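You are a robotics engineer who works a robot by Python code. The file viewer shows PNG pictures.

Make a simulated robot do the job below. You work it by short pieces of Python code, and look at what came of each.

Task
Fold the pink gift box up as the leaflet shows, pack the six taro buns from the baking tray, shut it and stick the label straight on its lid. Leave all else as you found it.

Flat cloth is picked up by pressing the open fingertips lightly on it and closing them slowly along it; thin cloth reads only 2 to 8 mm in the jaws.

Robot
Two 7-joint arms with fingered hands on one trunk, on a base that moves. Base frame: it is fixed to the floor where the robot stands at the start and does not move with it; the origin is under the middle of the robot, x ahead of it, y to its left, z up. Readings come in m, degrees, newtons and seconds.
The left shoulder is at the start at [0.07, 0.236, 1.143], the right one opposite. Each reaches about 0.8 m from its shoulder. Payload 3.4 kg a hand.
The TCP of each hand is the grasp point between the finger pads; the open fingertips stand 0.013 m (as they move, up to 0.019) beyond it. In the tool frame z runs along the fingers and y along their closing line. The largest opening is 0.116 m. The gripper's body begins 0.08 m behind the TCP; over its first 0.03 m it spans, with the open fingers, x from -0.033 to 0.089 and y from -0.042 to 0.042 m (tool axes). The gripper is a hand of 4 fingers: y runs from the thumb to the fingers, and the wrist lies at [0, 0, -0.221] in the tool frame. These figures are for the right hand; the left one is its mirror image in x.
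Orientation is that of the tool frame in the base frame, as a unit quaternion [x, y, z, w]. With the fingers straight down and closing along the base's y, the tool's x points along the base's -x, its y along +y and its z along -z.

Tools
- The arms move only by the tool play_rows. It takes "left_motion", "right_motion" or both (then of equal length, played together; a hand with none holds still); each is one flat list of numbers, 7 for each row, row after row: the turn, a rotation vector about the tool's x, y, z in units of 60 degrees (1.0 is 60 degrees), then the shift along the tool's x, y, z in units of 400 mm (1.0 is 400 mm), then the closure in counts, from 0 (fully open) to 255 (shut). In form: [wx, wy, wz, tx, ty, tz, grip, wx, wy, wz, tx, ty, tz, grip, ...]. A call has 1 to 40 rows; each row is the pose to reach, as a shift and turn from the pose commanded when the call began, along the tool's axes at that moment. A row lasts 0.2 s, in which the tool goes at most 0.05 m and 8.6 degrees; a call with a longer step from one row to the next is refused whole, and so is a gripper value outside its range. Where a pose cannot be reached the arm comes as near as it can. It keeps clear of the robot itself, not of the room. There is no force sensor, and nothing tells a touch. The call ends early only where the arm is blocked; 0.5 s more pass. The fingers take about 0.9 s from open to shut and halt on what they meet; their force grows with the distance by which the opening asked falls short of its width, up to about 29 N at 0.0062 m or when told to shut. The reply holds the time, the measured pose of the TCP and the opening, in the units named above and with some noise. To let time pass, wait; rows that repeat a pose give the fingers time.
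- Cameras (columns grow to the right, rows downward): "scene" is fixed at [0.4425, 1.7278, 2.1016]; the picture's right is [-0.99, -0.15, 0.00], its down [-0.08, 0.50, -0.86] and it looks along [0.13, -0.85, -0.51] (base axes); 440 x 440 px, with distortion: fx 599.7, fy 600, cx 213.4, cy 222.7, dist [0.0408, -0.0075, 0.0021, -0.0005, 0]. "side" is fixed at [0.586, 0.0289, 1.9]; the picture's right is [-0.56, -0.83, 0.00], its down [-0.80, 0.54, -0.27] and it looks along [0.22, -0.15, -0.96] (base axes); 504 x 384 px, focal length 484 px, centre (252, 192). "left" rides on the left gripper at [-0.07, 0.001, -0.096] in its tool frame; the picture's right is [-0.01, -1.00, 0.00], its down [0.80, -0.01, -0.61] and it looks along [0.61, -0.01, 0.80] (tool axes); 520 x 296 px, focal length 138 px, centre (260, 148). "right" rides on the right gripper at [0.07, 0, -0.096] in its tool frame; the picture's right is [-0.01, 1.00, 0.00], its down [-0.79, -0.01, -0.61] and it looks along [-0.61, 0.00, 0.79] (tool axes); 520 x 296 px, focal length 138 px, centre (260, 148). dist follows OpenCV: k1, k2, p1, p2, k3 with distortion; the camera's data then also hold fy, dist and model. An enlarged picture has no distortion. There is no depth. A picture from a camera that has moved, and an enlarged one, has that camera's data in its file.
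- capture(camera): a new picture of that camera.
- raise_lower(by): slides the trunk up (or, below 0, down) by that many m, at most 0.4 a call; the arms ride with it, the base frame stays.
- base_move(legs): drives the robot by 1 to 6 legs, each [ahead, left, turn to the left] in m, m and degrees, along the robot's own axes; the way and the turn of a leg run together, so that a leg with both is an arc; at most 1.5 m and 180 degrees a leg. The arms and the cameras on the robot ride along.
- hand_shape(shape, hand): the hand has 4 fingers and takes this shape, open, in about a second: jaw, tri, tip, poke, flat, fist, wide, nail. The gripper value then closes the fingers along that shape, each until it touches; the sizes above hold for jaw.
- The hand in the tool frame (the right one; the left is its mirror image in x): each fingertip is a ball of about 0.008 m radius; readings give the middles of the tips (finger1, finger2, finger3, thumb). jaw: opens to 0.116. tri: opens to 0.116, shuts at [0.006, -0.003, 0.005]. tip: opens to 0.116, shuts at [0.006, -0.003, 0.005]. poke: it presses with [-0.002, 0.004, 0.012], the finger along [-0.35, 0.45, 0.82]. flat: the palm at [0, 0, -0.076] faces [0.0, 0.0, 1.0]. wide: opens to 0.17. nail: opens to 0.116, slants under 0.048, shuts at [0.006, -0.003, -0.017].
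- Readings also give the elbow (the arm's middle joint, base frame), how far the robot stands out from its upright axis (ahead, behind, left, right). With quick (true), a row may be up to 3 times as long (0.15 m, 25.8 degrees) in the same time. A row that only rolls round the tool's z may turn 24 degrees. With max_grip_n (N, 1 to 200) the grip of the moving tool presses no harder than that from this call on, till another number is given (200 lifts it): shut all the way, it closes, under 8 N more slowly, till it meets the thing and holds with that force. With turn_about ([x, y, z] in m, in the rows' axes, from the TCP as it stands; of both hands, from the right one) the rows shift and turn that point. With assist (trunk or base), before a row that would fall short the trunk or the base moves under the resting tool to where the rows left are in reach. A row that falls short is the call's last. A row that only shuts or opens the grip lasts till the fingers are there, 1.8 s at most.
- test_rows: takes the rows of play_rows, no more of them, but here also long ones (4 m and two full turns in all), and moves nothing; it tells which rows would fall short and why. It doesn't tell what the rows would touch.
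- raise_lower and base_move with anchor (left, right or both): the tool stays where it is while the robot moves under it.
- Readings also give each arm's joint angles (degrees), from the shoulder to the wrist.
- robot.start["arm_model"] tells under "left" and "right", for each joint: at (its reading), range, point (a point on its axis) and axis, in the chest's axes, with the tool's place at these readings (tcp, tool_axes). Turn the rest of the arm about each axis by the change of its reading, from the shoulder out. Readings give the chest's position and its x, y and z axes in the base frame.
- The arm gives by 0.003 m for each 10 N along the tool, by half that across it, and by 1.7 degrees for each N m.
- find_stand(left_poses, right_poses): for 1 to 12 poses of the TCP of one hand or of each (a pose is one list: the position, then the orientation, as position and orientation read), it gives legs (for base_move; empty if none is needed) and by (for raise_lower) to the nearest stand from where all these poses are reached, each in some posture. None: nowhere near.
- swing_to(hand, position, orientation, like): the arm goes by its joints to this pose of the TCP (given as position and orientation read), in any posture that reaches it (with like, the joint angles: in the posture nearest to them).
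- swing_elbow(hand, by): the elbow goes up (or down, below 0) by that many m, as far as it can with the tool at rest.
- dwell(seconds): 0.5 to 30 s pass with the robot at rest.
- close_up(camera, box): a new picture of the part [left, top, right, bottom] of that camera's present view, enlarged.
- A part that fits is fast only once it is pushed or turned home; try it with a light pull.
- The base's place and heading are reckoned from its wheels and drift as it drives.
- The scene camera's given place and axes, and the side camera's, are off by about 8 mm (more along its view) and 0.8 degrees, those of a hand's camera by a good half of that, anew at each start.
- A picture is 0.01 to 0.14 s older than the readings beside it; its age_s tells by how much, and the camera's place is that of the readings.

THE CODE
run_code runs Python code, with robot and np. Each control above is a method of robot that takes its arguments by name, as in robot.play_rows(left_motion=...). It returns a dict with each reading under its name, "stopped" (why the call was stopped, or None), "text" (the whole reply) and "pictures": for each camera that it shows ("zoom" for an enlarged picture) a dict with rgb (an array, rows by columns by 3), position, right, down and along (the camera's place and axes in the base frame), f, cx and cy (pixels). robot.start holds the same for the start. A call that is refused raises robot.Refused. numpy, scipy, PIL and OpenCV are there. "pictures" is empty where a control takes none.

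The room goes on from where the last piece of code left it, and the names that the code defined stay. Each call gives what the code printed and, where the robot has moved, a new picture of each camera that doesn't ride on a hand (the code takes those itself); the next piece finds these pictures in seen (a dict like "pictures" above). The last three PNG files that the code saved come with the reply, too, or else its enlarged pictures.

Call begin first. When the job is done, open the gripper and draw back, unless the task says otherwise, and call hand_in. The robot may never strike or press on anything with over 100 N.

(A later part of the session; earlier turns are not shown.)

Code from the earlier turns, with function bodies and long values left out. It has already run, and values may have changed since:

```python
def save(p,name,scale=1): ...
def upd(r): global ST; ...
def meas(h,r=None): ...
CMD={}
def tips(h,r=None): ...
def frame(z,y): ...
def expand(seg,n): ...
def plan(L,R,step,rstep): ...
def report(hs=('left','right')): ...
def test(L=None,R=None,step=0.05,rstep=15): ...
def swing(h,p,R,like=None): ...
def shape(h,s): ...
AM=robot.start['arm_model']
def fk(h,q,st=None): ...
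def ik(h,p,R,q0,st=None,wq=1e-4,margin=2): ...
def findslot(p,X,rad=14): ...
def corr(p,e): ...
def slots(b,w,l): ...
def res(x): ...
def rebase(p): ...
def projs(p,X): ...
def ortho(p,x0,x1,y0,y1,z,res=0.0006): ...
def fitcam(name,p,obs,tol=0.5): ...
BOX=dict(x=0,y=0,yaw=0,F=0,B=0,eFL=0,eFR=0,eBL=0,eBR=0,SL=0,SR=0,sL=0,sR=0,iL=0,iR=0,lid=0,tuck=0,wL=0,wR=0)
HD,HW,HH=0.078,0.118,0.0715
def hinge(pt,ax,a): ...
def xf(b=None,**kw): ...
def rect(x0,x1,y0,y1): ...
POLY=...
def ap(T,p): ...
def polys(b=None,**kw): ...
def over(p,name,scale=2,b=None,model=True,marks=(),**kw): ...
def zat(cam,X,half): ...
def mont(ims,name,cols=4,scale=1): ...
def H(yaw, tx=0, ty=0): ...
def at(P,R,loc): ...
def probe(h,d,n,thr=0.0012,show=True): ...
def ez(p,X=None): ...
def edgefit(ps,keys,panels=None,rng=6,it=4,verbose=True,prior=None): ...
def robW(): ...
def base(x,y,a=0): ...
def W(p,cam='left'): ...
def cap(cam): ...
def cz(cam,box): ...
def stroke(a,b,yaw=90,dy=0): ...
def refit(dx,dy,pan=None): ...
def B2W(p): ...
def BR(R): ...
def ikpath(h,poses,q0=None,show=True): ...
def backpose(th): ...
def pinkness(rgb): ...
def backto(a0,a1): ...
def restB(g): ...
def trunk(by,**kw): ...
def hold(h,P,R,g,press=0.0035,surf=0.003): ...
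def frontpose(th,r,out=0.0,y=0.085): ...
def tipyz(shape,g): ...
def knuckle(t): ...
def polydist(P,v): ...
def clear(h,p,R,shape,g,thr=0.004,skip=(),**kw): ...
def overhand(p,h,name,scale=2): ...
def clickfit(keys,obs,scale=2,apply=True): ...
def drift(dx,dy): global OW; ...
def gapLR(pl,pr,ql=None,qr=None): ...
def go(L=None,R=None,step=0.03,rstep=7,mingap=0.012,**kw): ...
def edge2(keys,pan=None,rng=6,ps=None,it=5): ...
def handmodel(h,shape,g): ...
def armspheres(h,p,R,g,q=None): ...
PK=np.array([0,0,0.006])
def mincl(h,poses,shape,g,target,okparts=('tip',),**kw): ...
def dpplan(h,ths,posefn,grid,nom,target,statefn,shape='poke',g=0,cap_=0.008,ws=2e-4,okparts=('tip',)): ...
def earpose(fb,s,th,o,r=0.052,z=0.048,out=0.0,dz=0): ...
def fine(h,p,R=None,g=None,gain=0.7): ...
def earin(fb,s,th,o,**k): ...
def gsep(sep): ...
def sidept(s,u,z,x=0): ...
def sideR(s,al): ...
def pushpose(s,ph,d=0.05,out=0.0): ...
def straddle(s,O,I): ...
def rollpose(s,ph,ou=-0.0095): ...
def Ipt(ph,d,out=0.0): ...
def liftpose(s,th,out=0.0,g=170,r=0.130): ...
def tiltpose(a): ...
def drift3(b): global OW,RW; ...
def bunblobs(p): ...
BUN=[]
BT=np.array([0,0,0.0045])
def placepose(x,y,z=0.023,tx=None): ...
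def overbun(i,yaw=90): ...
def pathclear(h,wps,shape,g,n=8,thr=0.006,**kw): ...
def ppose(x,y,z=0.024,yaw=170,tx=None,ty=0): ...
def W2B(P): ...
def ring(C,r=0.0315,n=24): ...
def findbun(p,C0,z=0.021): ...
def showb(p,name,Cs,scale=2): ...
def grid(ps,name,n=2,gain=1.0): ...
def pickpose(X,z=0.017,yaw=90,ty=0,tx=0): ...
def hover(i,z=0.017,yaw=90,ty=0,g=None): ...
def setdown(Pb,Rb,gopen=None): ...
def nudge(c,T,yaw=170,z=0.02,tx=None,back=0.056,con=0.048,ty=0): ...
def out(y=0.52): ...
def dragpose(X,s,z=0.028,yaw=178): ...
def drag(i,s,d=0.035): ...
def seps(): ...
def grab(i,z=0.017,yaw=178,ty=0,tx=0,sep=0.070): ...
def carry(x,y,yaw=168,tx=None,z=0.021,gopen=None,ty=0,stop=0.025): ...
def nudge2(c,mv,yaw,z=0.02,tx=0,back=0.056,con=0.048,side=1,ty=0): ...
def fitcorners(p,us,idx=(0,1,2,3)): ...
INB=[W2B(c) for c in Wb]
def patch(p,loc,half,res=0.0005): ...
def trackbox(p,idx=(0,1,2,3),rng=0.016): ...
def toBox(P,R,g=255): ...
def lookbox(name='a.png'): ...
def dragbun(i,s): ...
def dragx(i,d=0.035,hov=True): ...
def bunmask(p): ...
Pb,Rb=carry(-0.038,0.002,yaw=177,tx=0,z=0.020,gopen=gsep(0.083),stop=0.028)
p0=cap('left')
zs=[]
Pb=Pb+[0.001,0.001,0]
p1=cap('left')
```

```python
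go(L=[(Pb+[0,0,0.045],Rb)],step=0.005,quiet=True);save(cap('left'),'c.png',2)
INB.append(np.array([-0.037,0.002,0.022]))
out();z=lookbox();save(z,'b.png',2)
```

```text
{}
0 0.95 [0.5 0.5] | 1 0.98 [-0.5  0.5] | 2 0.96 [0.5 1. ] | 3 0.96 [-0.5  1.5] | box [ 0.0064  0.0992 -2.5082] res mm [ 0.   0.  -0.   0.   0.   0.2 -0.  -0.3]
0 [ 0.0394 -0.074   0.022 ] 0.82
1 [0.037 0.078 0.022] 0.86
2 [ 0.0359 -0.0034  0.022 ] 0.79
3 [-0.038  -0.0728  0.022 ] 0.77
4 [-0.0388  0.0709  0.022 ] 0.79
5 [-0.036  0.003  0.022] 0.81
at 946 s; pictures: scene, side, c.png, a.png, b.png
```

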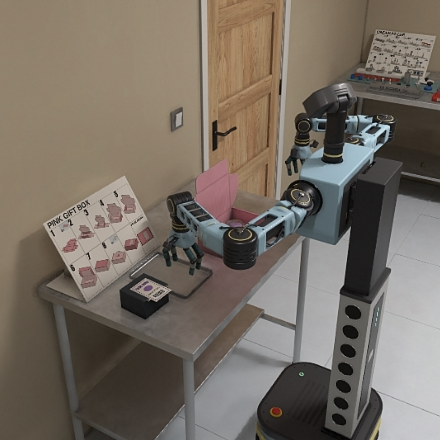

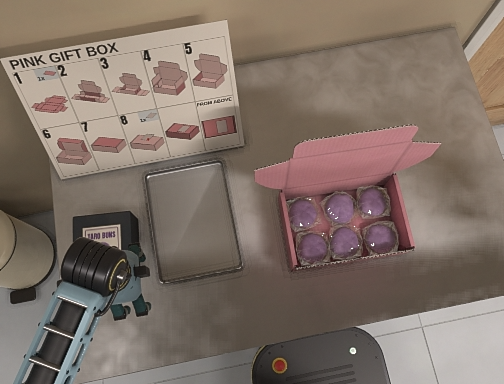

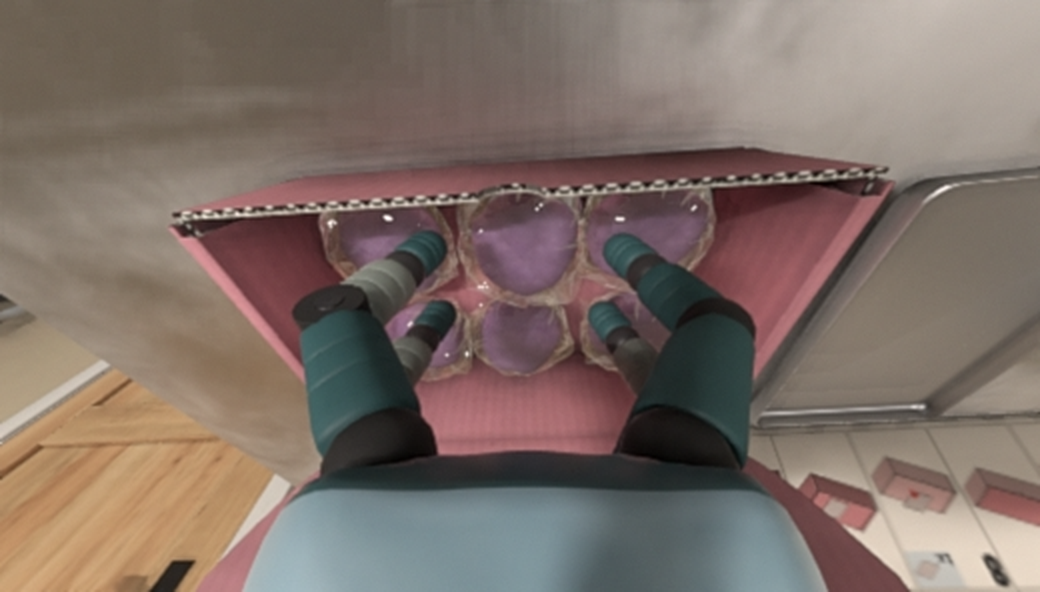

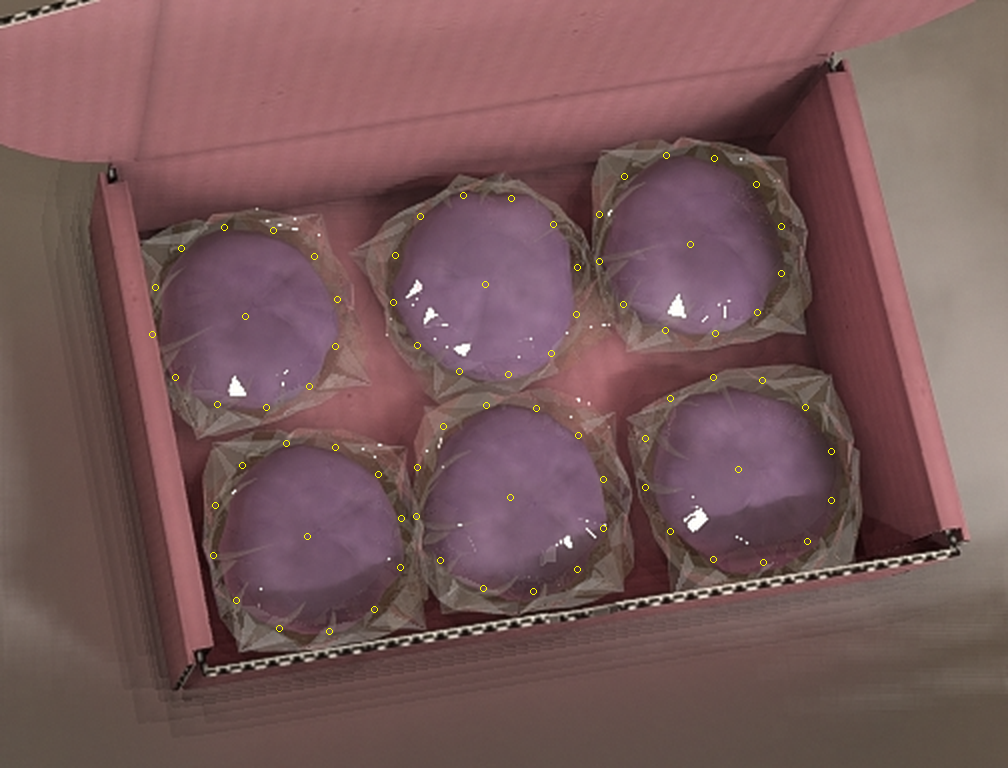

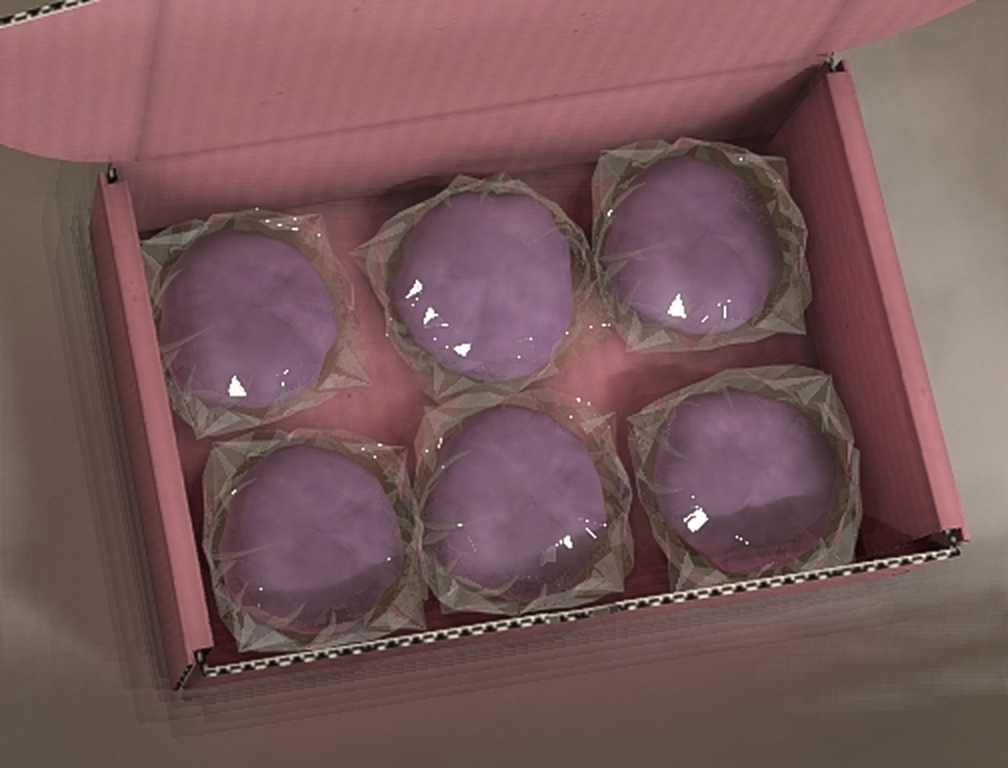

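```python
def bunclear(h,p,R,shape,g,skipn=('tip',)):
    S,N=handmodel(h,shape,g);P=p+S[:,:3]@R.T;best=9
    for c in INB:
        d=(P-B2W(c));k=np.sqrt((d[:,0]**2+d[:,1]**2)/(0.035+S[:,3])**2+d[:,2]**2/(0.021+S[:,3])**2)
        e=(k-1)*(0.025+S[:,3]);e[np.isin(N,skipn)]=9;best=min(best,e.min())
    return best*1000
def pokesearch(pts,yaws,txs,tys,h='left'):
    res=[]
    for yaw in yaws:
        for tx in txs:
            for ty in tys:
                R=BR(H(yaw,tx,ty));m=99
                for q in pts:
                    P=at(B2W(q),R,PK);cl={k:v for k,v in clear(h,P,R,'poke',255,thr=0.02).items() if not k.endswith(':tip')}
                    m=min([m,bunclear(h,P,R,'poke',255)]+list(cl.values()))
                res.append((round(m,1),yaw,tx,ty))
    res.sort(reverse=True);return res[:6]
print(pokesearch([[0.036,0.102,0.042],[0.036,0.093,0.040]],(60,90,120,150,170),(0,10,20),(15,25,35)))
print(pokesearch([[-0.066,-0.073,0.043],[-0.057,-0.073,0.041]],(60,90,120,150,170),(-30,-20,-10),(0,-10,-20)))
print(pokesearch([[-0.066,0.071,0.043],[-0.057,0.071,0.041]],(60,90,120,150,170),(-30,-20,-10),(0,10,20)))
```

```text
[(np.float64(-2.4), 170, 10, 35), (-2.8, 170, 10, 25), (np.float64(-2.8), 60, 20, 35), (np.float64(-3.2), 170, 20, 35), (np.float64(-3.3), 150, 10, 35), (np.float64(-3.3), 60, 10, 35)]
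[(-3.3, 170, -20, -20), (-3.7, 170, -20, -10), (np.float64(-4.2), 90, -20, 0), (-4.6, 120, -20, 0), (np.float64(-4.8), 90, -20, -10), (np.float64(-5.5), 60, -20, -10)]
[(-3.5, 120, -20, 10), (np.float64(-4.4), 90, -20, 0), (-4.6, 120, -20, 0), (-4.6, 90, -20, 10), (np.float64(-5.4), 60, -20, 0), (-5.9, 150, -10, 0)]
at 946 s; pictures: none, as the robot has not moved
```

```python
save(cz('side',[35,112,135,188]),'a.png',2)
save(cz('side',[105,95,205,171]),'b.png',2)
z=zat('side',B2W([0.06,0,0.13]),75);over(z,'c.png')
print(POLY['wL'],POLY['lid'],POLY['tuck'],HD,HH)
```

```text
[(0.151, 0.109), (0.158, 0.13), (0.18, 0.153), (0.212, 0.1725), (0.274, 0.1725), (0.295, 0.109)] [(0.1494, -0.109), (0.3006, -0.109), (0.3006, 0.109), (0.1494, 0.109)] [(0.3006, 0.106), (0.355, 0.106), (0.368, 0.09), (0.368, -0.09), (0.355, -0.106), (0.3006, -0.106)] 0.078 0.0715
at 946 s; pictures: a.png, b.png, c.png
```

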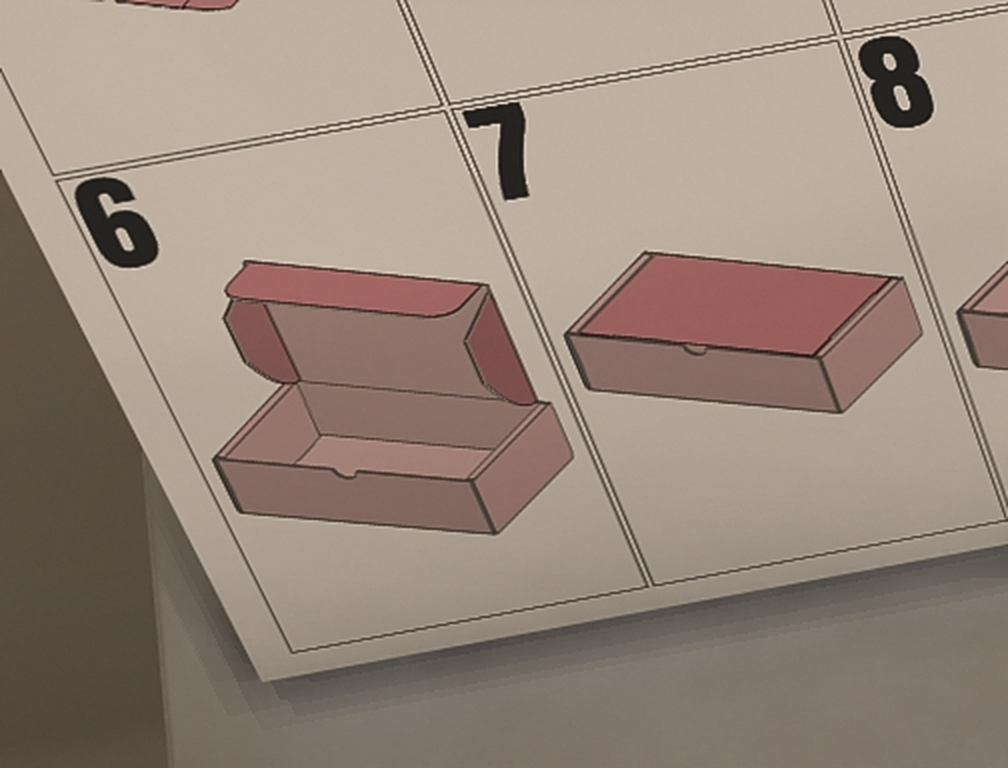

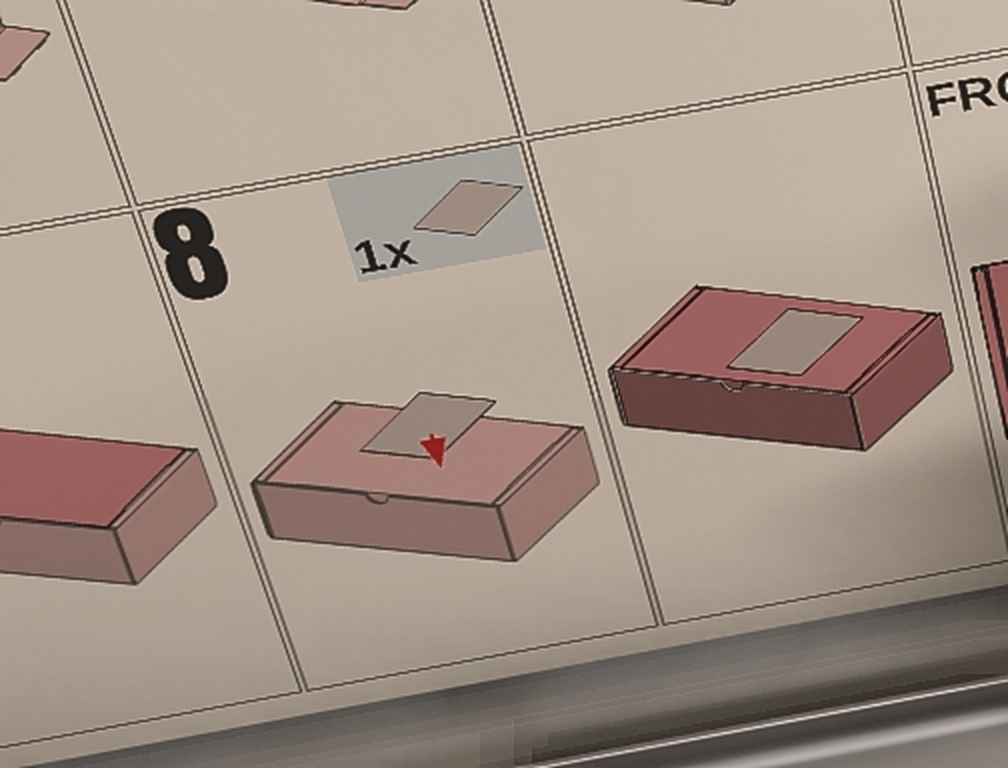

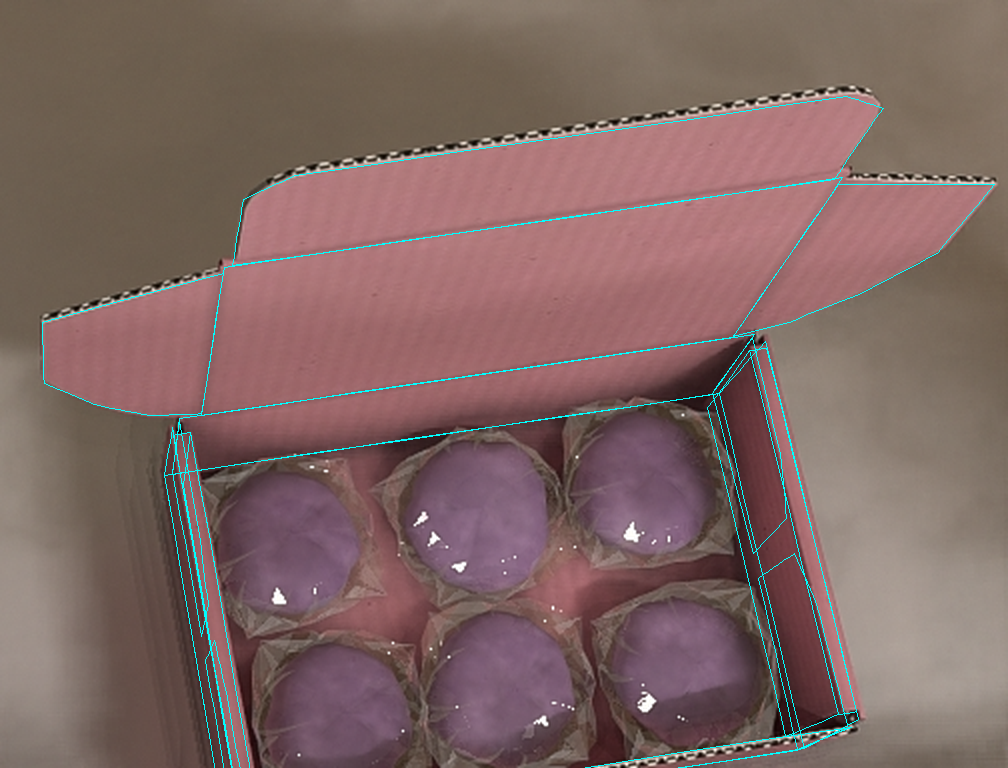

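```python
print(np.array(AM['left']['range']).T,np.array(AM['right']['range']).T)
def tuckpinch(tau,lead=0,cam=1,y=0.0,st=0.054,**kw):
    T=xf(tuck=tau,**kw)['tuck'];C=ap(T,[[0.3006+st,y,0.0015]])[0];Rm=T[:3,:3]
    a=np.radians(lead);zd=-(Rm@np.array([np.cos(a),0,np.sin(a)]));yd=cam*(Rm@np.array([-np.sin(a),0,np.cos(a)]))
    R=frame(zd,yd);return at(C,R,BT),R
for cam in (1,-1):
    ps=[tuckpinch(t,l,cam) for t,l in ((0,25),(25,15),(50,5),(75,0),(97,-5))]
    print('cam',cam,(ps[0][1]@[-1,0,0]).round(2),ps[0][0],ps[-1][0])
    _=ikpath('left',[([-0.1,0.35,0.3],H(90,10))]+ps)
def wingpinch(side,w,phi=0,pitch=50,cam=1,s=0.105,d=0.036,**kw):
    sg=1 if side=='L' else -1;T=xf(lid=BOX['lid']+phi,**{'w'+side:w},**kw)['w'+side];Rm=T[:3,:3]
    C=ap(T,[[0.1494+s,sg*(0.109+d),0.0015]])[0];a=np.radians(pitch)
    zd=-(Rm@np.array([np.sin(a),sg*np.cos(a),0]));R=frame(zd,cam*(Rm@np.array([0,0,1.])));return at(C,R,BT),R
seq=[(0,0),(25,0),(50,0),(75,0),(96,0),(96,15),(96,30),(96,45)]
for h,side in (('left','L'),('right','R')):
    for cam in (1,-1):
        ps=[wingpinch(side,w,ph,cam=cam) for w,ph in seq];m=1 if h=='right' else -1
        print(h,'cam',cam,(ps[4][1]@[m,0,0]).round(2))
        _=ikpath(h,[(ps[0][0]+[-0.05,0,0.05],ps[0][1])]+ps)
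        print([{k:v for k,v in clear(h,*p_,'jaw',250,thr=0.006,tuck=53,wL=w,wR=w,lid=BOX['lid']+ph).items() if not k.startswith('w'+side+':')} for p_,(w,ph) in zip(ps,seq)])
```

```text
[[ -66.  -23. -147.    2. -164. -115. -172.]
 [ 170.  147.  147.  144.  164.  115.  172.]] [[ -66.  -23. -147.    2. -164. -115. -172.]
 [ 170.  147.  147.  144.  164.  115.  172.]]
cam 1 [0.04 1.   0.  ] [0.0969 0.0952 0.2819] [0.0375 0.0978 0.2201]
[129.  69. -98. 137. -69.  95.  68.] 0.0 0.0 elb [-0.27  0.62  0.46]
[ 115.    6. -102.   80.  -84.   78.   71.] 0.0 0.0 elb [-0.11  0.38  0.49]
[ 119.   10. -105.  101. -101.   74.   91.] 0.0 0.0 elb [-0.12  0.4   0.51]
[ 120.    8. -109.  114. -120.   78.  111.] 0.0 0.0 elb [-0.12  0.39  0.51]
[ 118.   -2. -120.  121. -143.   92.  132.] 0.0 0.0 elb [-0.11  0.34  0.49]
[ 111.  -14. -132.  115. -156.  106.  144.] 0.0 0.0 elb [-0.11  0.29  0.46]
cam -1 [-0.04 -1.   -0.  ] [0.0969 0.0952 0.2819] [0.0375 0.0978 0.2201]
[129.  69. -98. 137. -69.  95.  68.] 0.0 0.0 elb [-0.27  0.62  0.46]
[ 144.    7. -145.   99.    6.   19.  170.] 0.004 37.2 elb [-0.18  0.39  0.59]
[ 146.   -4. -129.  101.  106.  -47.   89.] 0.0 0.0 elb [-0.2   0.33  0.6 ]
[ 151.  -10. -129.  114.   79.  -48.  123.] 0.0 0.0 elb [-0.22  0.31  0.61]
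[ 145.  -21. -130.  120.   55.  -70.  153.] 0.0 0.0 elb [-0.2   0.26  0.57]
[ 119.  -21. -135.  115.   33. -102.  152.] 0.0 0.0 elb [-0.13  0.26  0.48]
left cam 1 [-0.8  -0.05 -0.6 ]
[ 97.  52. -95.  96. -52.  67.  35.] 0.0 0.0 elb [-0.17  0.57  0.4 ]
[ 90.  43. -96.  80. -52.  67.  25.] 0.0 0.0 elb [-0.15  0.54  0.38]
[  96.   53. -102.  104.  -70.   47.   64.] 0.0 0.0 elb [-0.18  0.58  0.39]
[  96.   55. -101.  119. -105.   48.  119.] 0.0 0.0 elb [-0.19  0.58  0.39]
[  95.   45.  -99.  125. -125.   67.  161.] 0.0 0.0 elb [-0.15  0.55  0.39]
[  68.   29.  -73.  119. -142.  100.  170.] 0.0 0.0 elb [-0.13  0.49  0.29]
[  57.   32.  -74.  130. -162.  101.  170.] 0.002 5.2 elb [-0.15  0.5   0.25]
[  59.   37.  -80.  135. -162.   96.  170.] 0.008 21.3 elb [-0.16  0.52  0.26]
[  61.   41.  -86.  137. -162.   91.  170.] 0.014 38.0 elb [-0.17  0.53  0.27]
[{}, {}, {}, {}, {}, {}, {}, {}]
left cam -1 [0.8  0.05 0.6 ]
[ 127.   38. -145.   92.   -2.   56.  170.] 0.003 12.3 elb [-0.17  0.53  0.5 ]
[ 118.   29. -145.   78.   -0.   56.  170.] 0.002 6.6 elb [-0.14  0.5   0.47]
[ 121.   46. -145.  105.    8.   22.  170.] 0.006 18.1 elb [-0.18  0.56  0.47]
[ 131.   40. -141.  119.   86.  -23.  126.] 0.0 0.0 elb [-0.18  0.54  0.51]
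[ 115.   39. -120.  125.   60.  -55.  170.] 0.0 0.0 elb [-0.15  0.53  0.47]
[  68.   29.  -73.  119.   38. -100.  170.] 0.0 0.0 elb [-0.13  0.49  0.29]
[  52.   30.  -74.  131.    8. -103.  170.] 0.0 0.0 elb [-0.16  0.49  0.23]
[ 35.  32. -79. 133. -25. -97. 170.] 0.0 0.0 elb [-0.22  0.5   0.18]
[  3.  28. -65. 126. -64. -73. 170.] 0.0 0.0 elb [-0.34  0.48  0.13]
[{}, {}, {}, {}, {}, {}, {}, {}]
right cam 1 [-0.79  0.11 -0.6 ]
[  78.   68.  -72.  102.  121.  -75. -145.] 0.0 0.0 elb [-0.23 -0.34  0.36]
[  74.   58.  -74.   87.  118.  -74. -153.] 0.0 0.0 elb [-0.19 -0.31  0.34]
[  74.   71.  -76.  110.  104.  -56. -118.] 0.0 0.0 elb [-0.24 -0.35  0.36]
[ 72.  73. -76. 126.  74. -54. -70.] 0.0 0.0 elb [-0.25 -0.35  0.36]
[ 72.  63. -76. 133.  51. -74. -29.] 0.0 0.0 elb [-0.21 -0.33  0.34]
[ 73.  48. -78. 130.  44. -95.  -5.] 0.0 0.0 elb [-0.16 -0.28  0.33]
[ 68.  50. -88. 141.  18. -98.   6.] 0.0 0.0 elb [-0.17 -0.29  0.31]
[  70.   46. -111.  142.  -10. -105.   19.] 0.001 0.9 elb [-0.16 -0.27  0.3 ]
[  64.   40. -124.  134.  -35. -112.   27.] 0.0 0.0 elb [-0.16 -0.25  0.27]
[{}, {}, {}, {}, {}, {}, {}, {}]
right cam -1 [ 0.79 -0.11  0.6 ]
[ 90.  69. -87. 102. 125. -72.  33.] 0.0 0.0 elb [-0.23 -0.34  0.38]
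[ 85.  59. -89.  87. 125. -70.  25.] 0.0 0.0 elb [-0.19 -0.32  0.37]
[ 87.  71. -91. 110. 108. -52.  61.] 0.0 0.0 elb [-0.24 -0.35  0.37]
[ 86.  74. -91. 126.  76. -51. 111.] 0.0 0.0 elb [-0.25 -0.35  0.37]
[ 85.  64. -90. 133.  53. -70. 155.] 0.0 0.0 elb [-0.21 -0.33  0.37]
[  62.   46.  -67.  130.   39. -100.  170.] 0.0 0.0 elb [-0.16 -0.27  0.3 ]
[  43.   46.  -65.  141.    7. -101.  170.] 0.0 0.0 elb [-0.2  -0.28  0.24]
[ 22.  45. -67. 142. -30. -94. 170.] 0.001 0.9 elb [-0.27 -0.27  0.19]
[-21.  30. -43. 134. -70. -61. 170.] 0.0 0.0 elb [-0.42 -0.22  0.14]
[{}, {}, {}, {}, {}, {}, {}, {}]
at 946 s; pictures: none, as the robot has not moved
```

```python
RG=np.array(AM['left']['range'])
def evalpath(h,ps,q0,sh):
    q=np.array(q0,float);worst=0;mm=999;qs=[]
    for p,R in ps:
        q,e,er=ik(h,p-sh,R,q);worst=max(worst,e*1000+er);mm=min(mm,np.minimum(q-RG[:,0],RG[:,1]-q).min());qs.append(q)
    return worst,mm,qs
seq=[(0,0),(25,0),(50,0),(75,0),(96,0),(96,15),(96,30),(96,45)]
Q0={('L',1,'n'):[90,43,-96,80,-52,67,25],('L',-1,'n'):[90,43,-96,80,-52,67,-155],('L',1,'f'):[90,43,-96,80,128,-67,-155],('L',-1,'f'):[90,43,-96,80,128,-67,25]}
for pitch in (50,58):
  for dx in (0,-0.07,-0.14):
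    for dz in (0,-0.08,-0.16):
        sh=np.array([dx,-0.05,dz]);o=[]
        for k,q0 in Q0.items():
            w,m,qs=evalpath('left',[wingpinch('L',w,ph,pitch,cam=k[1]) for w,ph in seq],q0,sh);o.append((k[1:],round(w,1),round(m)))
        w,m,qs=evalpath('left',[tuckpinch(t,l,1) for t,l in ((0,25),(25,15),(50,5),(75,0),(97,-5))],[115,6,-102,80,-84,78,71],sh)
        print(pitch,dx,dz,o,'tuck',round(w,1),round(m))
```

```text
50 0 0 [((1, 'n'), np.float64(51.2), 2), ((-1, 'n'), np.float64(12.0), 2), ((1, 'f'), np.float64(0.0), 4), ((-1, 'f'), np.float64(0.0), 2)] tuck 0.0 2
50 0 -0.08 [((1, 'n'), np.float64(47.0), 2), ((-1, 'n'), np.float64(13.6), 2), ((1, 'f'), np.float64(13.6), 2), ((-1, 'f'), np.float64(13.6), 2)] tuck 0.0 5
50 0 -0.16 [((1, 'n'), np.float64(54.7), 2), ((-1, 'n'), np.float64(23.2), 2), ((1, 'f'), np.float64(23.2), 2), ((-1, 'f'), np.float64(23.2), 2)] tuck 0.0 10
50 -0.07 0 [((1, 'n'), np.float64(44.3), 2), ((-1, 'n'), np.float64(13.1), 2), ((1, 'f'), np.float64(0.0), 2), ((-1, 'f'), np.float64(0.0), 2)] tuck 0.0 2
50 -0.07 -0.08 [((1, 'n'), np.float64(34.2), 2), ((-1, 'n'), np.float64(4.5), 2), ((1, 'f'), np.float64(0.0), 6), ((-1, 'f'), np.float64(0.0), 2)] tuck 0.0 2
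50 -0.07 -0.16 [((1, 'n'), np.float64(22.4), 2), ((-1, 'n'), np.float64(0.0), 2), ((1, 'f'), np.float64(0.0), 3), ((-1, 'f'), np.float64(0.0), 2)] tuck 0.0 5
50 -0.14 0 [((1, 'n'), np.float64(82.4), 2), ((-1, 'n'), np.float64(18.6), 2), ((1, 'f'), np.float64(18.7), 2), ((-1, 'f'), np.float64(82.3), 2)] tuck 0.8 2
50 -0.14 -0.08 [((1, 'n'), np.float64(80.8), 2), ((-1, 'n'), np.float64(17.6), 2), ((1, 'f'), np.float64(17.7), 2), ((-1, 'f'), np.float64(80.7), 2)] tuck 5.4 2
50 -0.14 -0.16 [((1, 'n'), np.float64(21.4), 2), ((-1, 'n'), np.float64(21.4), 2), ((1, 'f'), np.float64(21.5), 2), ((-1, 'f'), np.float64(74.5), 2)] tuck 16.8 2
58 0 0 [((1, 'n'), np.float64(40.9), 2), ((-1, 'n'), np.float64(6.9), 2), ((1, 'f'), np.float64(0.0), 3), ((-1, 'f'), np.float64(0.0), 2)] tuck 0.0 2
58 0 -0.08 [((1, 'n'), np.float64(37.5), 2), ((-1, 'n'), np.float64(13.5), 2), ((1, 'f'), np.float64(13.5), 2), ((-1, 'f'), np.float64(13.5), 2)] tuck 0.0 5
58 0 -0.16 [((1, 'n'), np.float64(47.1), 2), ((-1, 'n'), np.float64(25.7), 2), ((1, 'f'), np.float64(25.7), 2), ((-1, 'f'), np.float64(47.0), 2)] tuck 0.0 10
58 -0.07 0 [((1, 'n'), np.float64(34.3), 2), ((-1, 'n'), np.float64(8.2), 2), ((1, 'f'), np.float64(0.0), 6), ((-1, 'f'), np.float64(0.0), 2)] tuck 0.0 2
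58 -0.07 -0.08 [((1, 'n'), np.float64(24.1), 2), ((-1, 'n'), np.float64(0.0), 2), ((1, 'f'), np.float64(0.0), 8), ((-1, 'f'), np.float64(0.0), 2)] tuck 0.0 2
58 -0.07 -0.16 [((1, 'n'), np.float64(12.4), 2), ((-1, 'n'), np.float64(0.0), 3), ((1, 'f'), np.float64(0.0), 3), ((-1, 'f'), np.float64(0.0), 2)] tuck 0.0 5
58 -0.14 0 [((1, 'n'), np.float64(72.5), 2), ((-1, 'n'), np.float64(16.8), 2), ((1, 'f'), np.float64(16.8), 2), ((-1, 'f'), np.float64(72.4), 2)] tuck 0.8 2
58 -0.14 -0.08 [((1, 'n'), np.float64(70.4), 2), ((-1, 'n'), np.float64(17.1), 2), ((1, 'f'), np.float64(17.2), 2), ((-1, 'f'), np.float64(70.3), 2)] tuck 5.4 2
58 -0.14 -0.16 [((1, 'n'), np.float64(22.2), 2), ((-1, 'n'), np.float64(22.2), 2), ((1, 'f'), np.float64(22.3), 2), ((-1, 'f'), np.float64(94.6), 2)] tuck 16.8 2
at 946 s; pictures: none, as the robot has not moved
```

```python
P0,R0=tuckpinch(0,14,1)
g0=gsep(0.055)
w=[([-0.08,0.40,0.26],H(90,8),g0),([-0.03,0.2,0.335],H(90,14)),(P0-R0[:,2]*0.05,R0),(P0-R0[:,2]*0.03,R0)]
print(pathclear('left',w,'jaw',g0))
path=[tuckpinch(t,l,1) for t,l in ((0,14),(10,10),(20,6),(30,2),(45,0),(60,0),(75,0),(88,-2),(97,-4))]
_=ikpath('left',[(a[0],a[1]) for a in w]+path)
go(L=w,max_grip_n=20,step=0.035)
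fine('left',P0-R0[:,2]*0.022,R0)
p=cap('left');over(p,'a.png');z=zat('scene',P0,40);over(z,'b.png')
test(L=path)
```

```text
{}
[ 123.   78. -102.  136.  -78.   95.   57.] 0.0 0.0 elb [-0.29  0.64  0.42]
[125.  31. -94. 112. -70.  89.  80.] 0.0 0.0 elb [-0.16  0.49  0.52]
[117.   0. -97.  63. -73.  91.  59.] 0.0 0.0 elb [-0.12  0.35  0.5 ]
[115.   1. -98.  65. -74.  89.  60.] 0.0 0.0 elb [-0.11  0.35  0.49]
[ 113.    1. -100.   66.  -75.   86.   60.] 0.0 0.0 elb [-0.11  0.35  0.48]
[ 115.    5. -101.   77.  -80.   81.   68.] 0.0 0.0 elb [-0.11  0.37  0.49]
[ 117.    7. -102.   87.  -85.   78.   75.] 0.0 0.0 elb [-0.12  0.38  0.5 ]
[ 119.    9. -104.   95.  -91.   75.   83.] 0.0 0.0 elb [-0.12  0.39  0.51]
[ 121.    9. -107.  108. -107.   74.  100.] 0.0 0.0 elb [-0.12  0.39  0.52]
[ 121.    5. -113.  117. -126.   79.  118.] 0.0 0.0 elb [-0.12  0.38  0.52]
[ 119.   -3. -121.  121. -142.   91.  133.] 0.0 0.0 elb [-0.12  0.34  0.5 ]
[ 115.  -11. -128.  118. -150.  100.  142.] 0.0 0.0 elb [-0.12  0.3   0.48]
[ 112.  -16. -133.  115. -155.  106.  146.] 0.0 0.0 elb [-0.12  0.28  0.46]
left p [0.0927 0.0988 0.3114] err mm [ 0.7  3.3 -0.2] rot 0.2 gap 0.0388 q [116.8, 2.3, -100.0, 67.0, -71.4, 87.1, 59.8] elb [-0.11  0.36  0.5 ]
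every row is in reach
left fingertips at the last pose, as now bent (base frame): [[0.71, -0.251, 1.052], [0.694, -0.285, 1.051], [0.694, -0.285, 1.107], [0.711, -0.251, 1.107]]
at 952 s; pictures: scene, side, a.png, b.png
```

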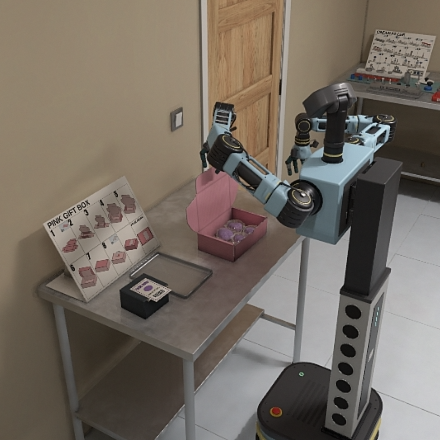

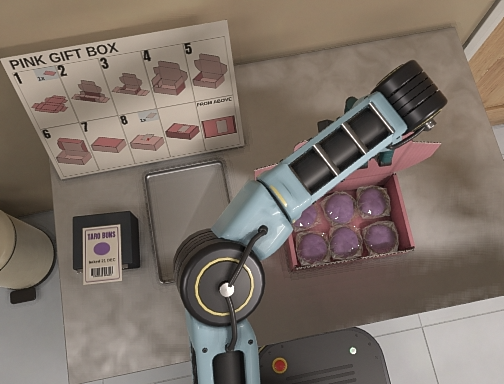

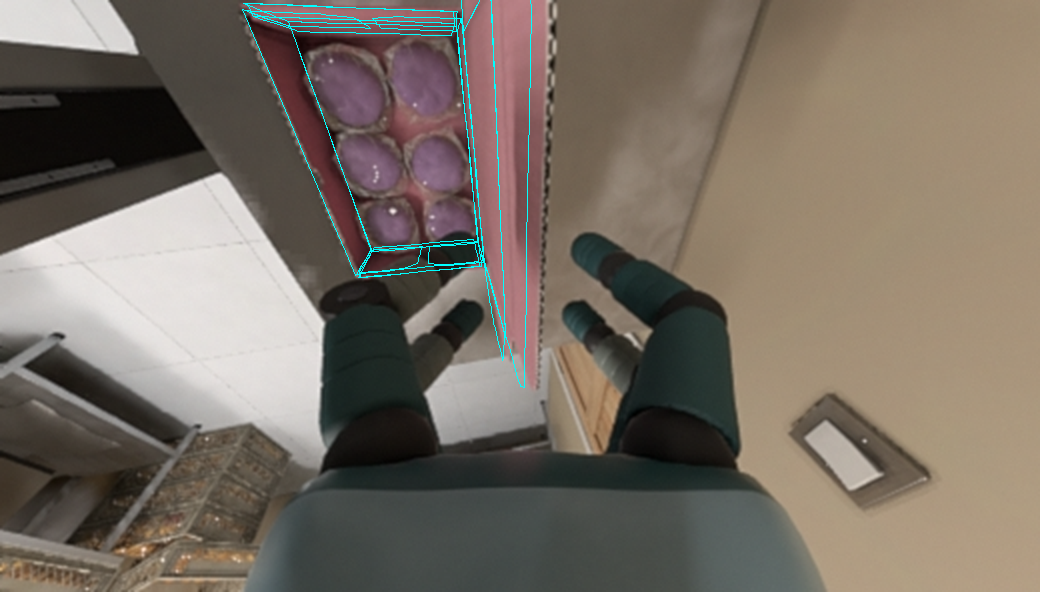

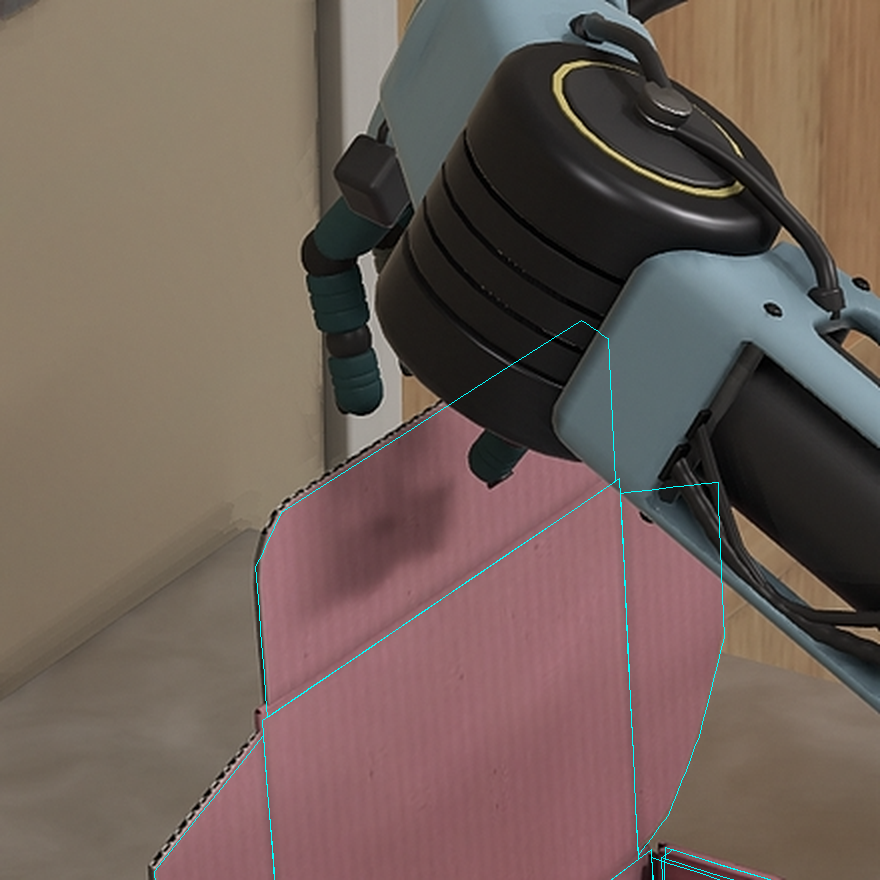

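```python
BOX['lid']=-1.8
P0,R0=tuckpinch(0,14,1)
go(L=[(P0,R0)],step=0.008,quiet=True)
go(L=[(None,None,255)],max_grip_n=15)
z1=zat('scene',B2W([0.03,0,0.17]),70);over(z1,'a.png')
path=[tuckpinch(t,l,1) for t,l in ((5,12),(10,10),(20,6),(30,2),(45,0))]
go(L=path,step=0.008,rstep=4,max_grip_n=29)
z2=zat('scene',B2W([0.03,0,0.17]),70);over(z2,'b.png',tuck=45)
over(cap('left'),'c.png',tuck=45)
```

```text
left p [0.104  0.0936 0.2813] err mm [ 0.1 -1.3 -0.5] rot 0.2 gap 0.0001 q [113.0, -0.1, -101.5, 62.7, -72.2, 85.8, 57.5] elb [-0.11  0.35  0.48]
left p [0.0592 0.0973 0.2734] err mm [-3.3  0.5  5.3] rot 0.3 gap 0.0001 q [126.9, 8.1, -111.2, 106.3, -100.3, 68.1, 98.1] elb [-0.14  0.39  0.54]
at 958 s; pictures: scene, side, a.png, b.png, c.png
```

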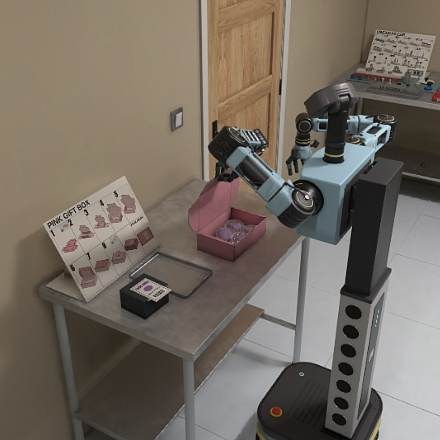

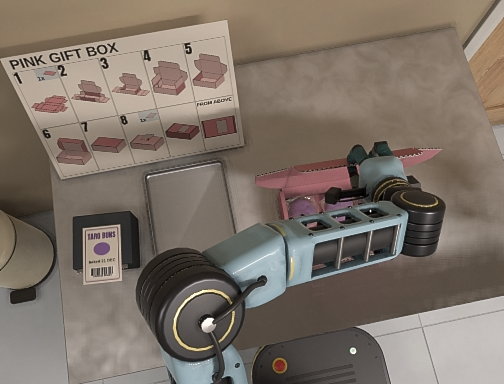

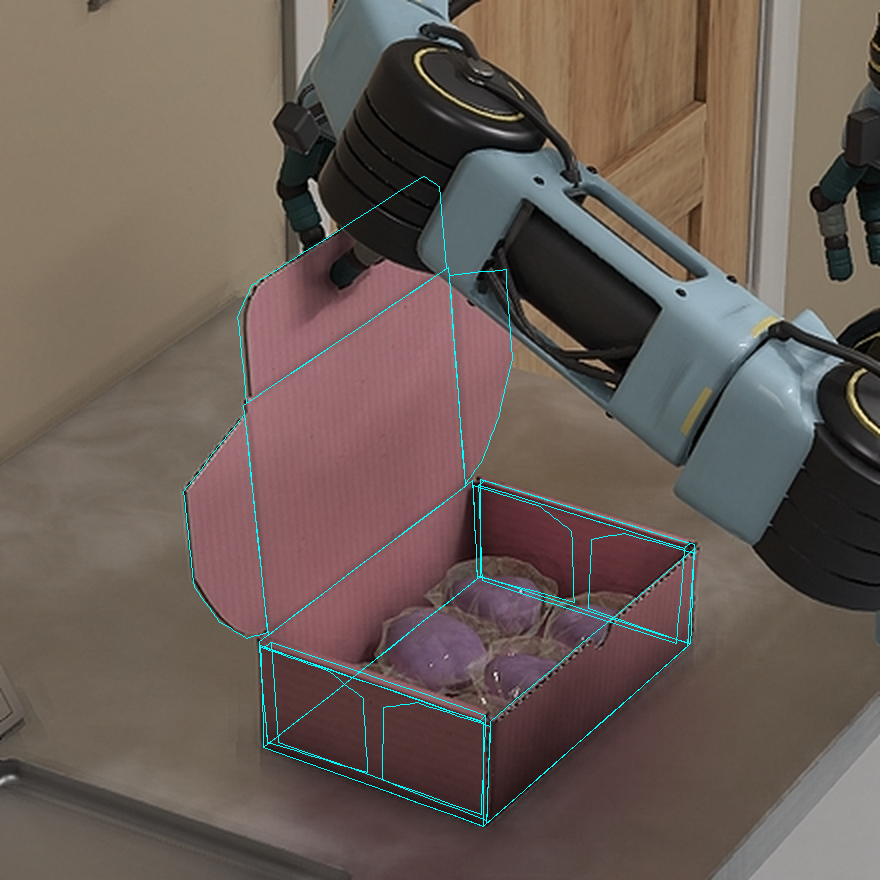

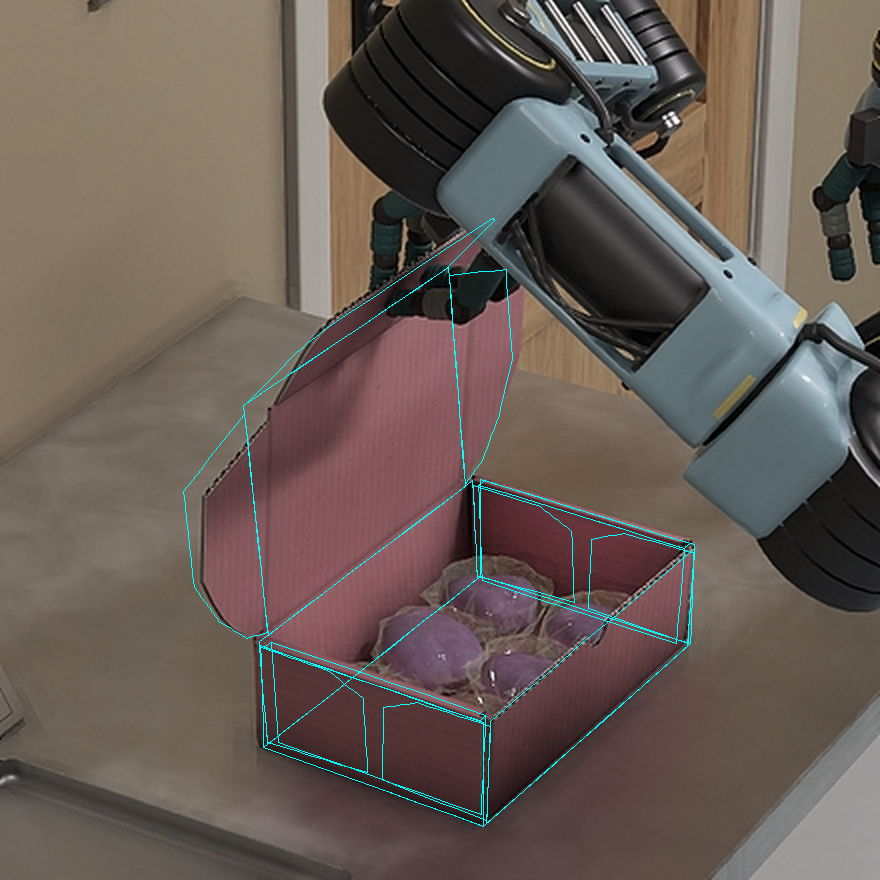

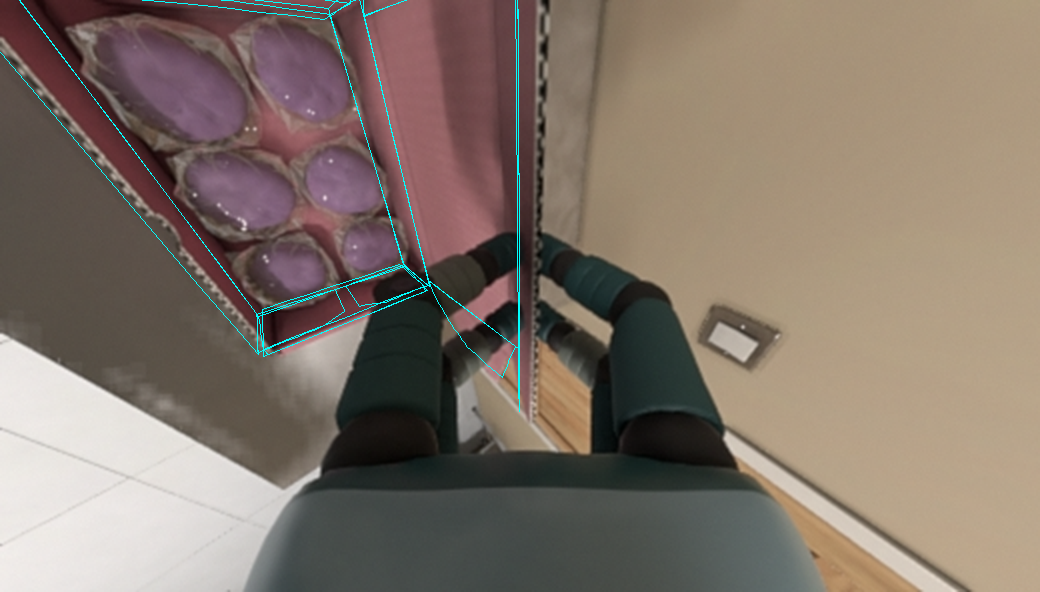

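```python
path=[tuckpinch(t,l,1,st=0.050) for t,l in ((52,0),(60,0),(68,0),(75,0))]
go(L=path,step=0.008,rstep=4)
z2=zat('scene',B2W([0.03,0,0.17]),70);over(z2,'b.png',tuck=75)
over(cap('left'),'c.png',tuck=75)
```

```text
left p [0.0483 0.0966 0.2445] err mm [-0.7 -0.7  2.6] rot 0.2 gap 0.0001 q [127.8, -6.3, -123.9, 120.1, -135.0, 82.5, 137.7] elb [-0.14  0.32  0.54]
at 960 s; pictures: scene, side, b.png, c.png
```

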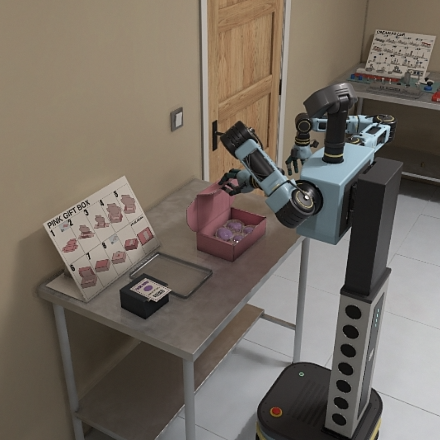

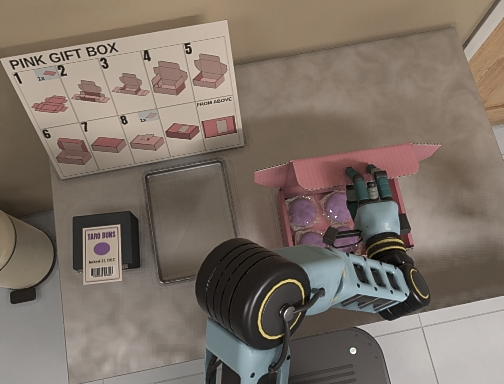

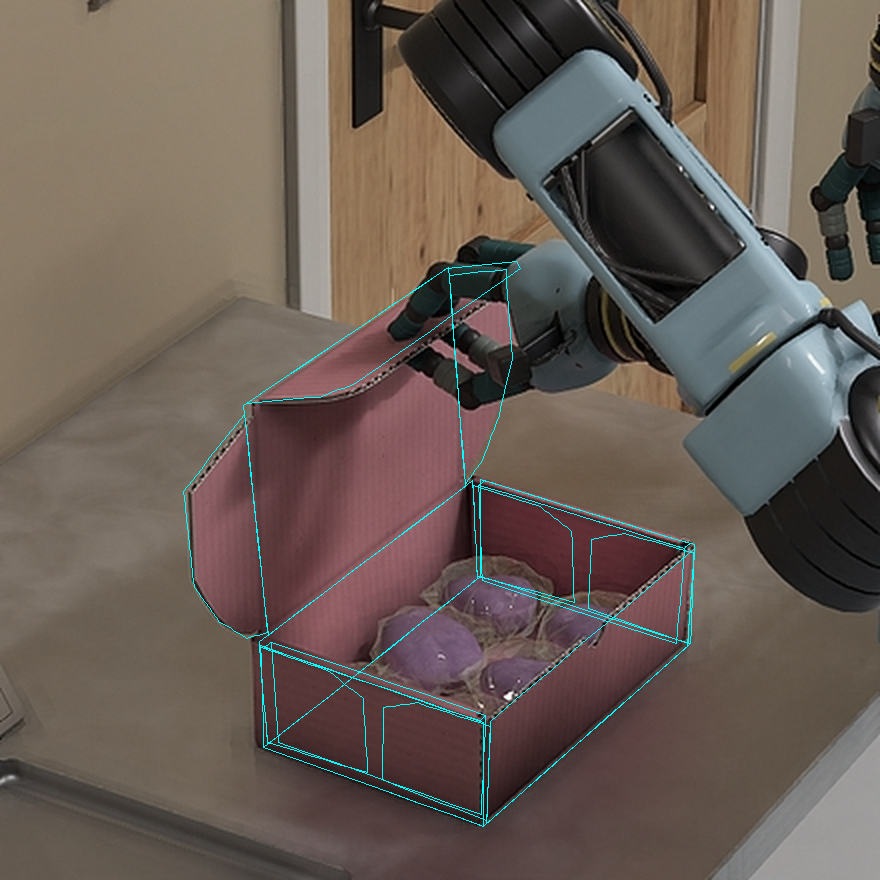

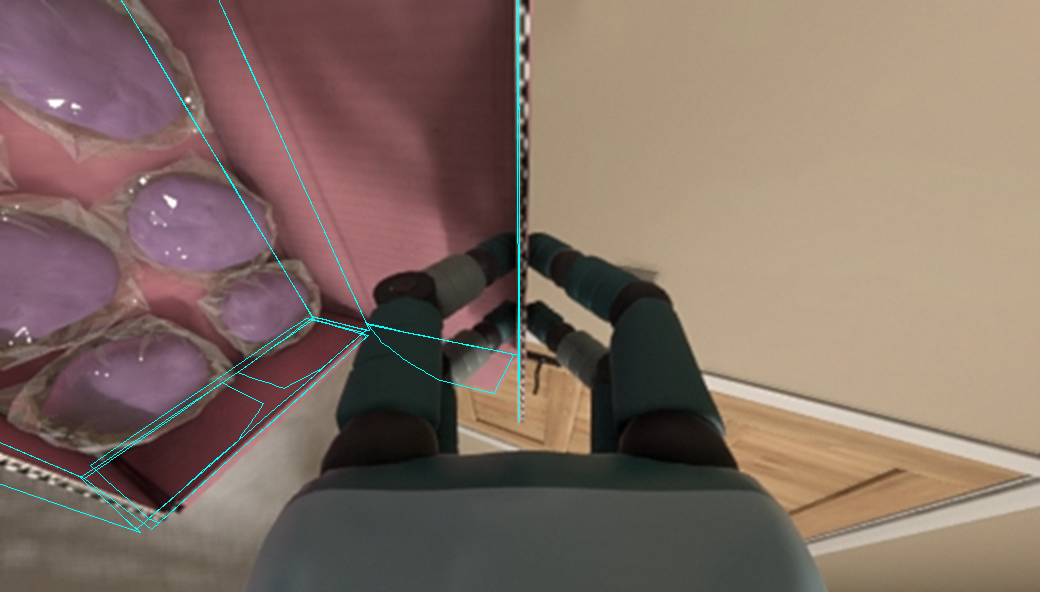

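```python
path=[tuckpinch(t,l,1,st=0.052) for t,l in ((82,0),(90,-2),(98,-4))]
go(L=path,step=0.008,rstep=4)
z2=zat('scene',B2W([0.03,0,0.17]),70);over(z2,'a.png',tuck=98)
path=[tuckpinch(t,l,1,st=0.053) for t,l in ((88,-2),(75,0),(62,0))]
go(L=path,step=0.01,rstep=5,quiet=True)
go(L=[(None,None,gsep(0.06))],quiet=True)
c,R=CMD['left'];go(L=[(c-R[:,2]*0.05,R)],step=0.015)
over(cap('left'),'c.png',tuck=55)
go(L=[([-0.08,0.25,0.30],H(90,35)),([-0.06,0.42,0.24],H(90,10))],step=0.04,quiet=True)
z2=zat('scene',B2W([0.03,0,0.17]),70);over(z2,'b.png',tuck=55)
```

```text
left p [0.0432 0.0966 0.2219] err mm [-0.7 -1.   1.3] rot 0.4 gap 0.0001 q [115.1, -16.3, -133.8, 115.6, -152.6, 103.7, 147.5] elb [-0.12  0.28  0.47]
left p [0.0097 0.0983 0.2795] err mm [-0.1 -0.7 -2.1] rot 0.2 gap 0.0436 q [127.8, 5.6, -108.7, 124.1, -119.2, 82.6, 121.4] elb [-0.14  0.37  0.54]
left hand would fall short: row 5, 6, 7, 8, 9 (row 5: joint 4 at its end (1 is at the shoulder); short by 0.027 m and 3.0 degrees; another posture of the arm reaches the last pose; with assist the robot looks for a place from which the rows are in reach)
left fingertips at the last pose, as now bent (base frame): [[0.721, 0.097, 1.089], [0.705, 0.062, 1.089], [0.759, 0.038, 1.099], [0.774, 0.073, 1.1]]
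Traceback (most recent call last):
  File "code160", line 9, in <module>
    go(L=[([-0.08,0.25,0.30],H(90,35)),([-0.06,0.42,0.24],H(90,10))],step=0.04,quiet=True)
    ~~^^^^^^^^^^^^^^^^^^^^^^^^^^^^^^^^^^^^^^^^^^^^^^^^^^^^^^^^^^^^^^^^^^^^^^^^^^^^^^^^^^^^
  File "code65", line 14, in go
    return _go(L,R,step,rstep,**kw)
  File "code14", line 8, in go
    print(t['text'][:600]);raise RuntimeError('would fall short')
                           ^^^^^^^^^^^^^^^^^^^^^^^^^^^^^^^^^^^^^^
RuntimeError: would fall short
at 967 s; pictures: scene, side, a.png, c.png
```

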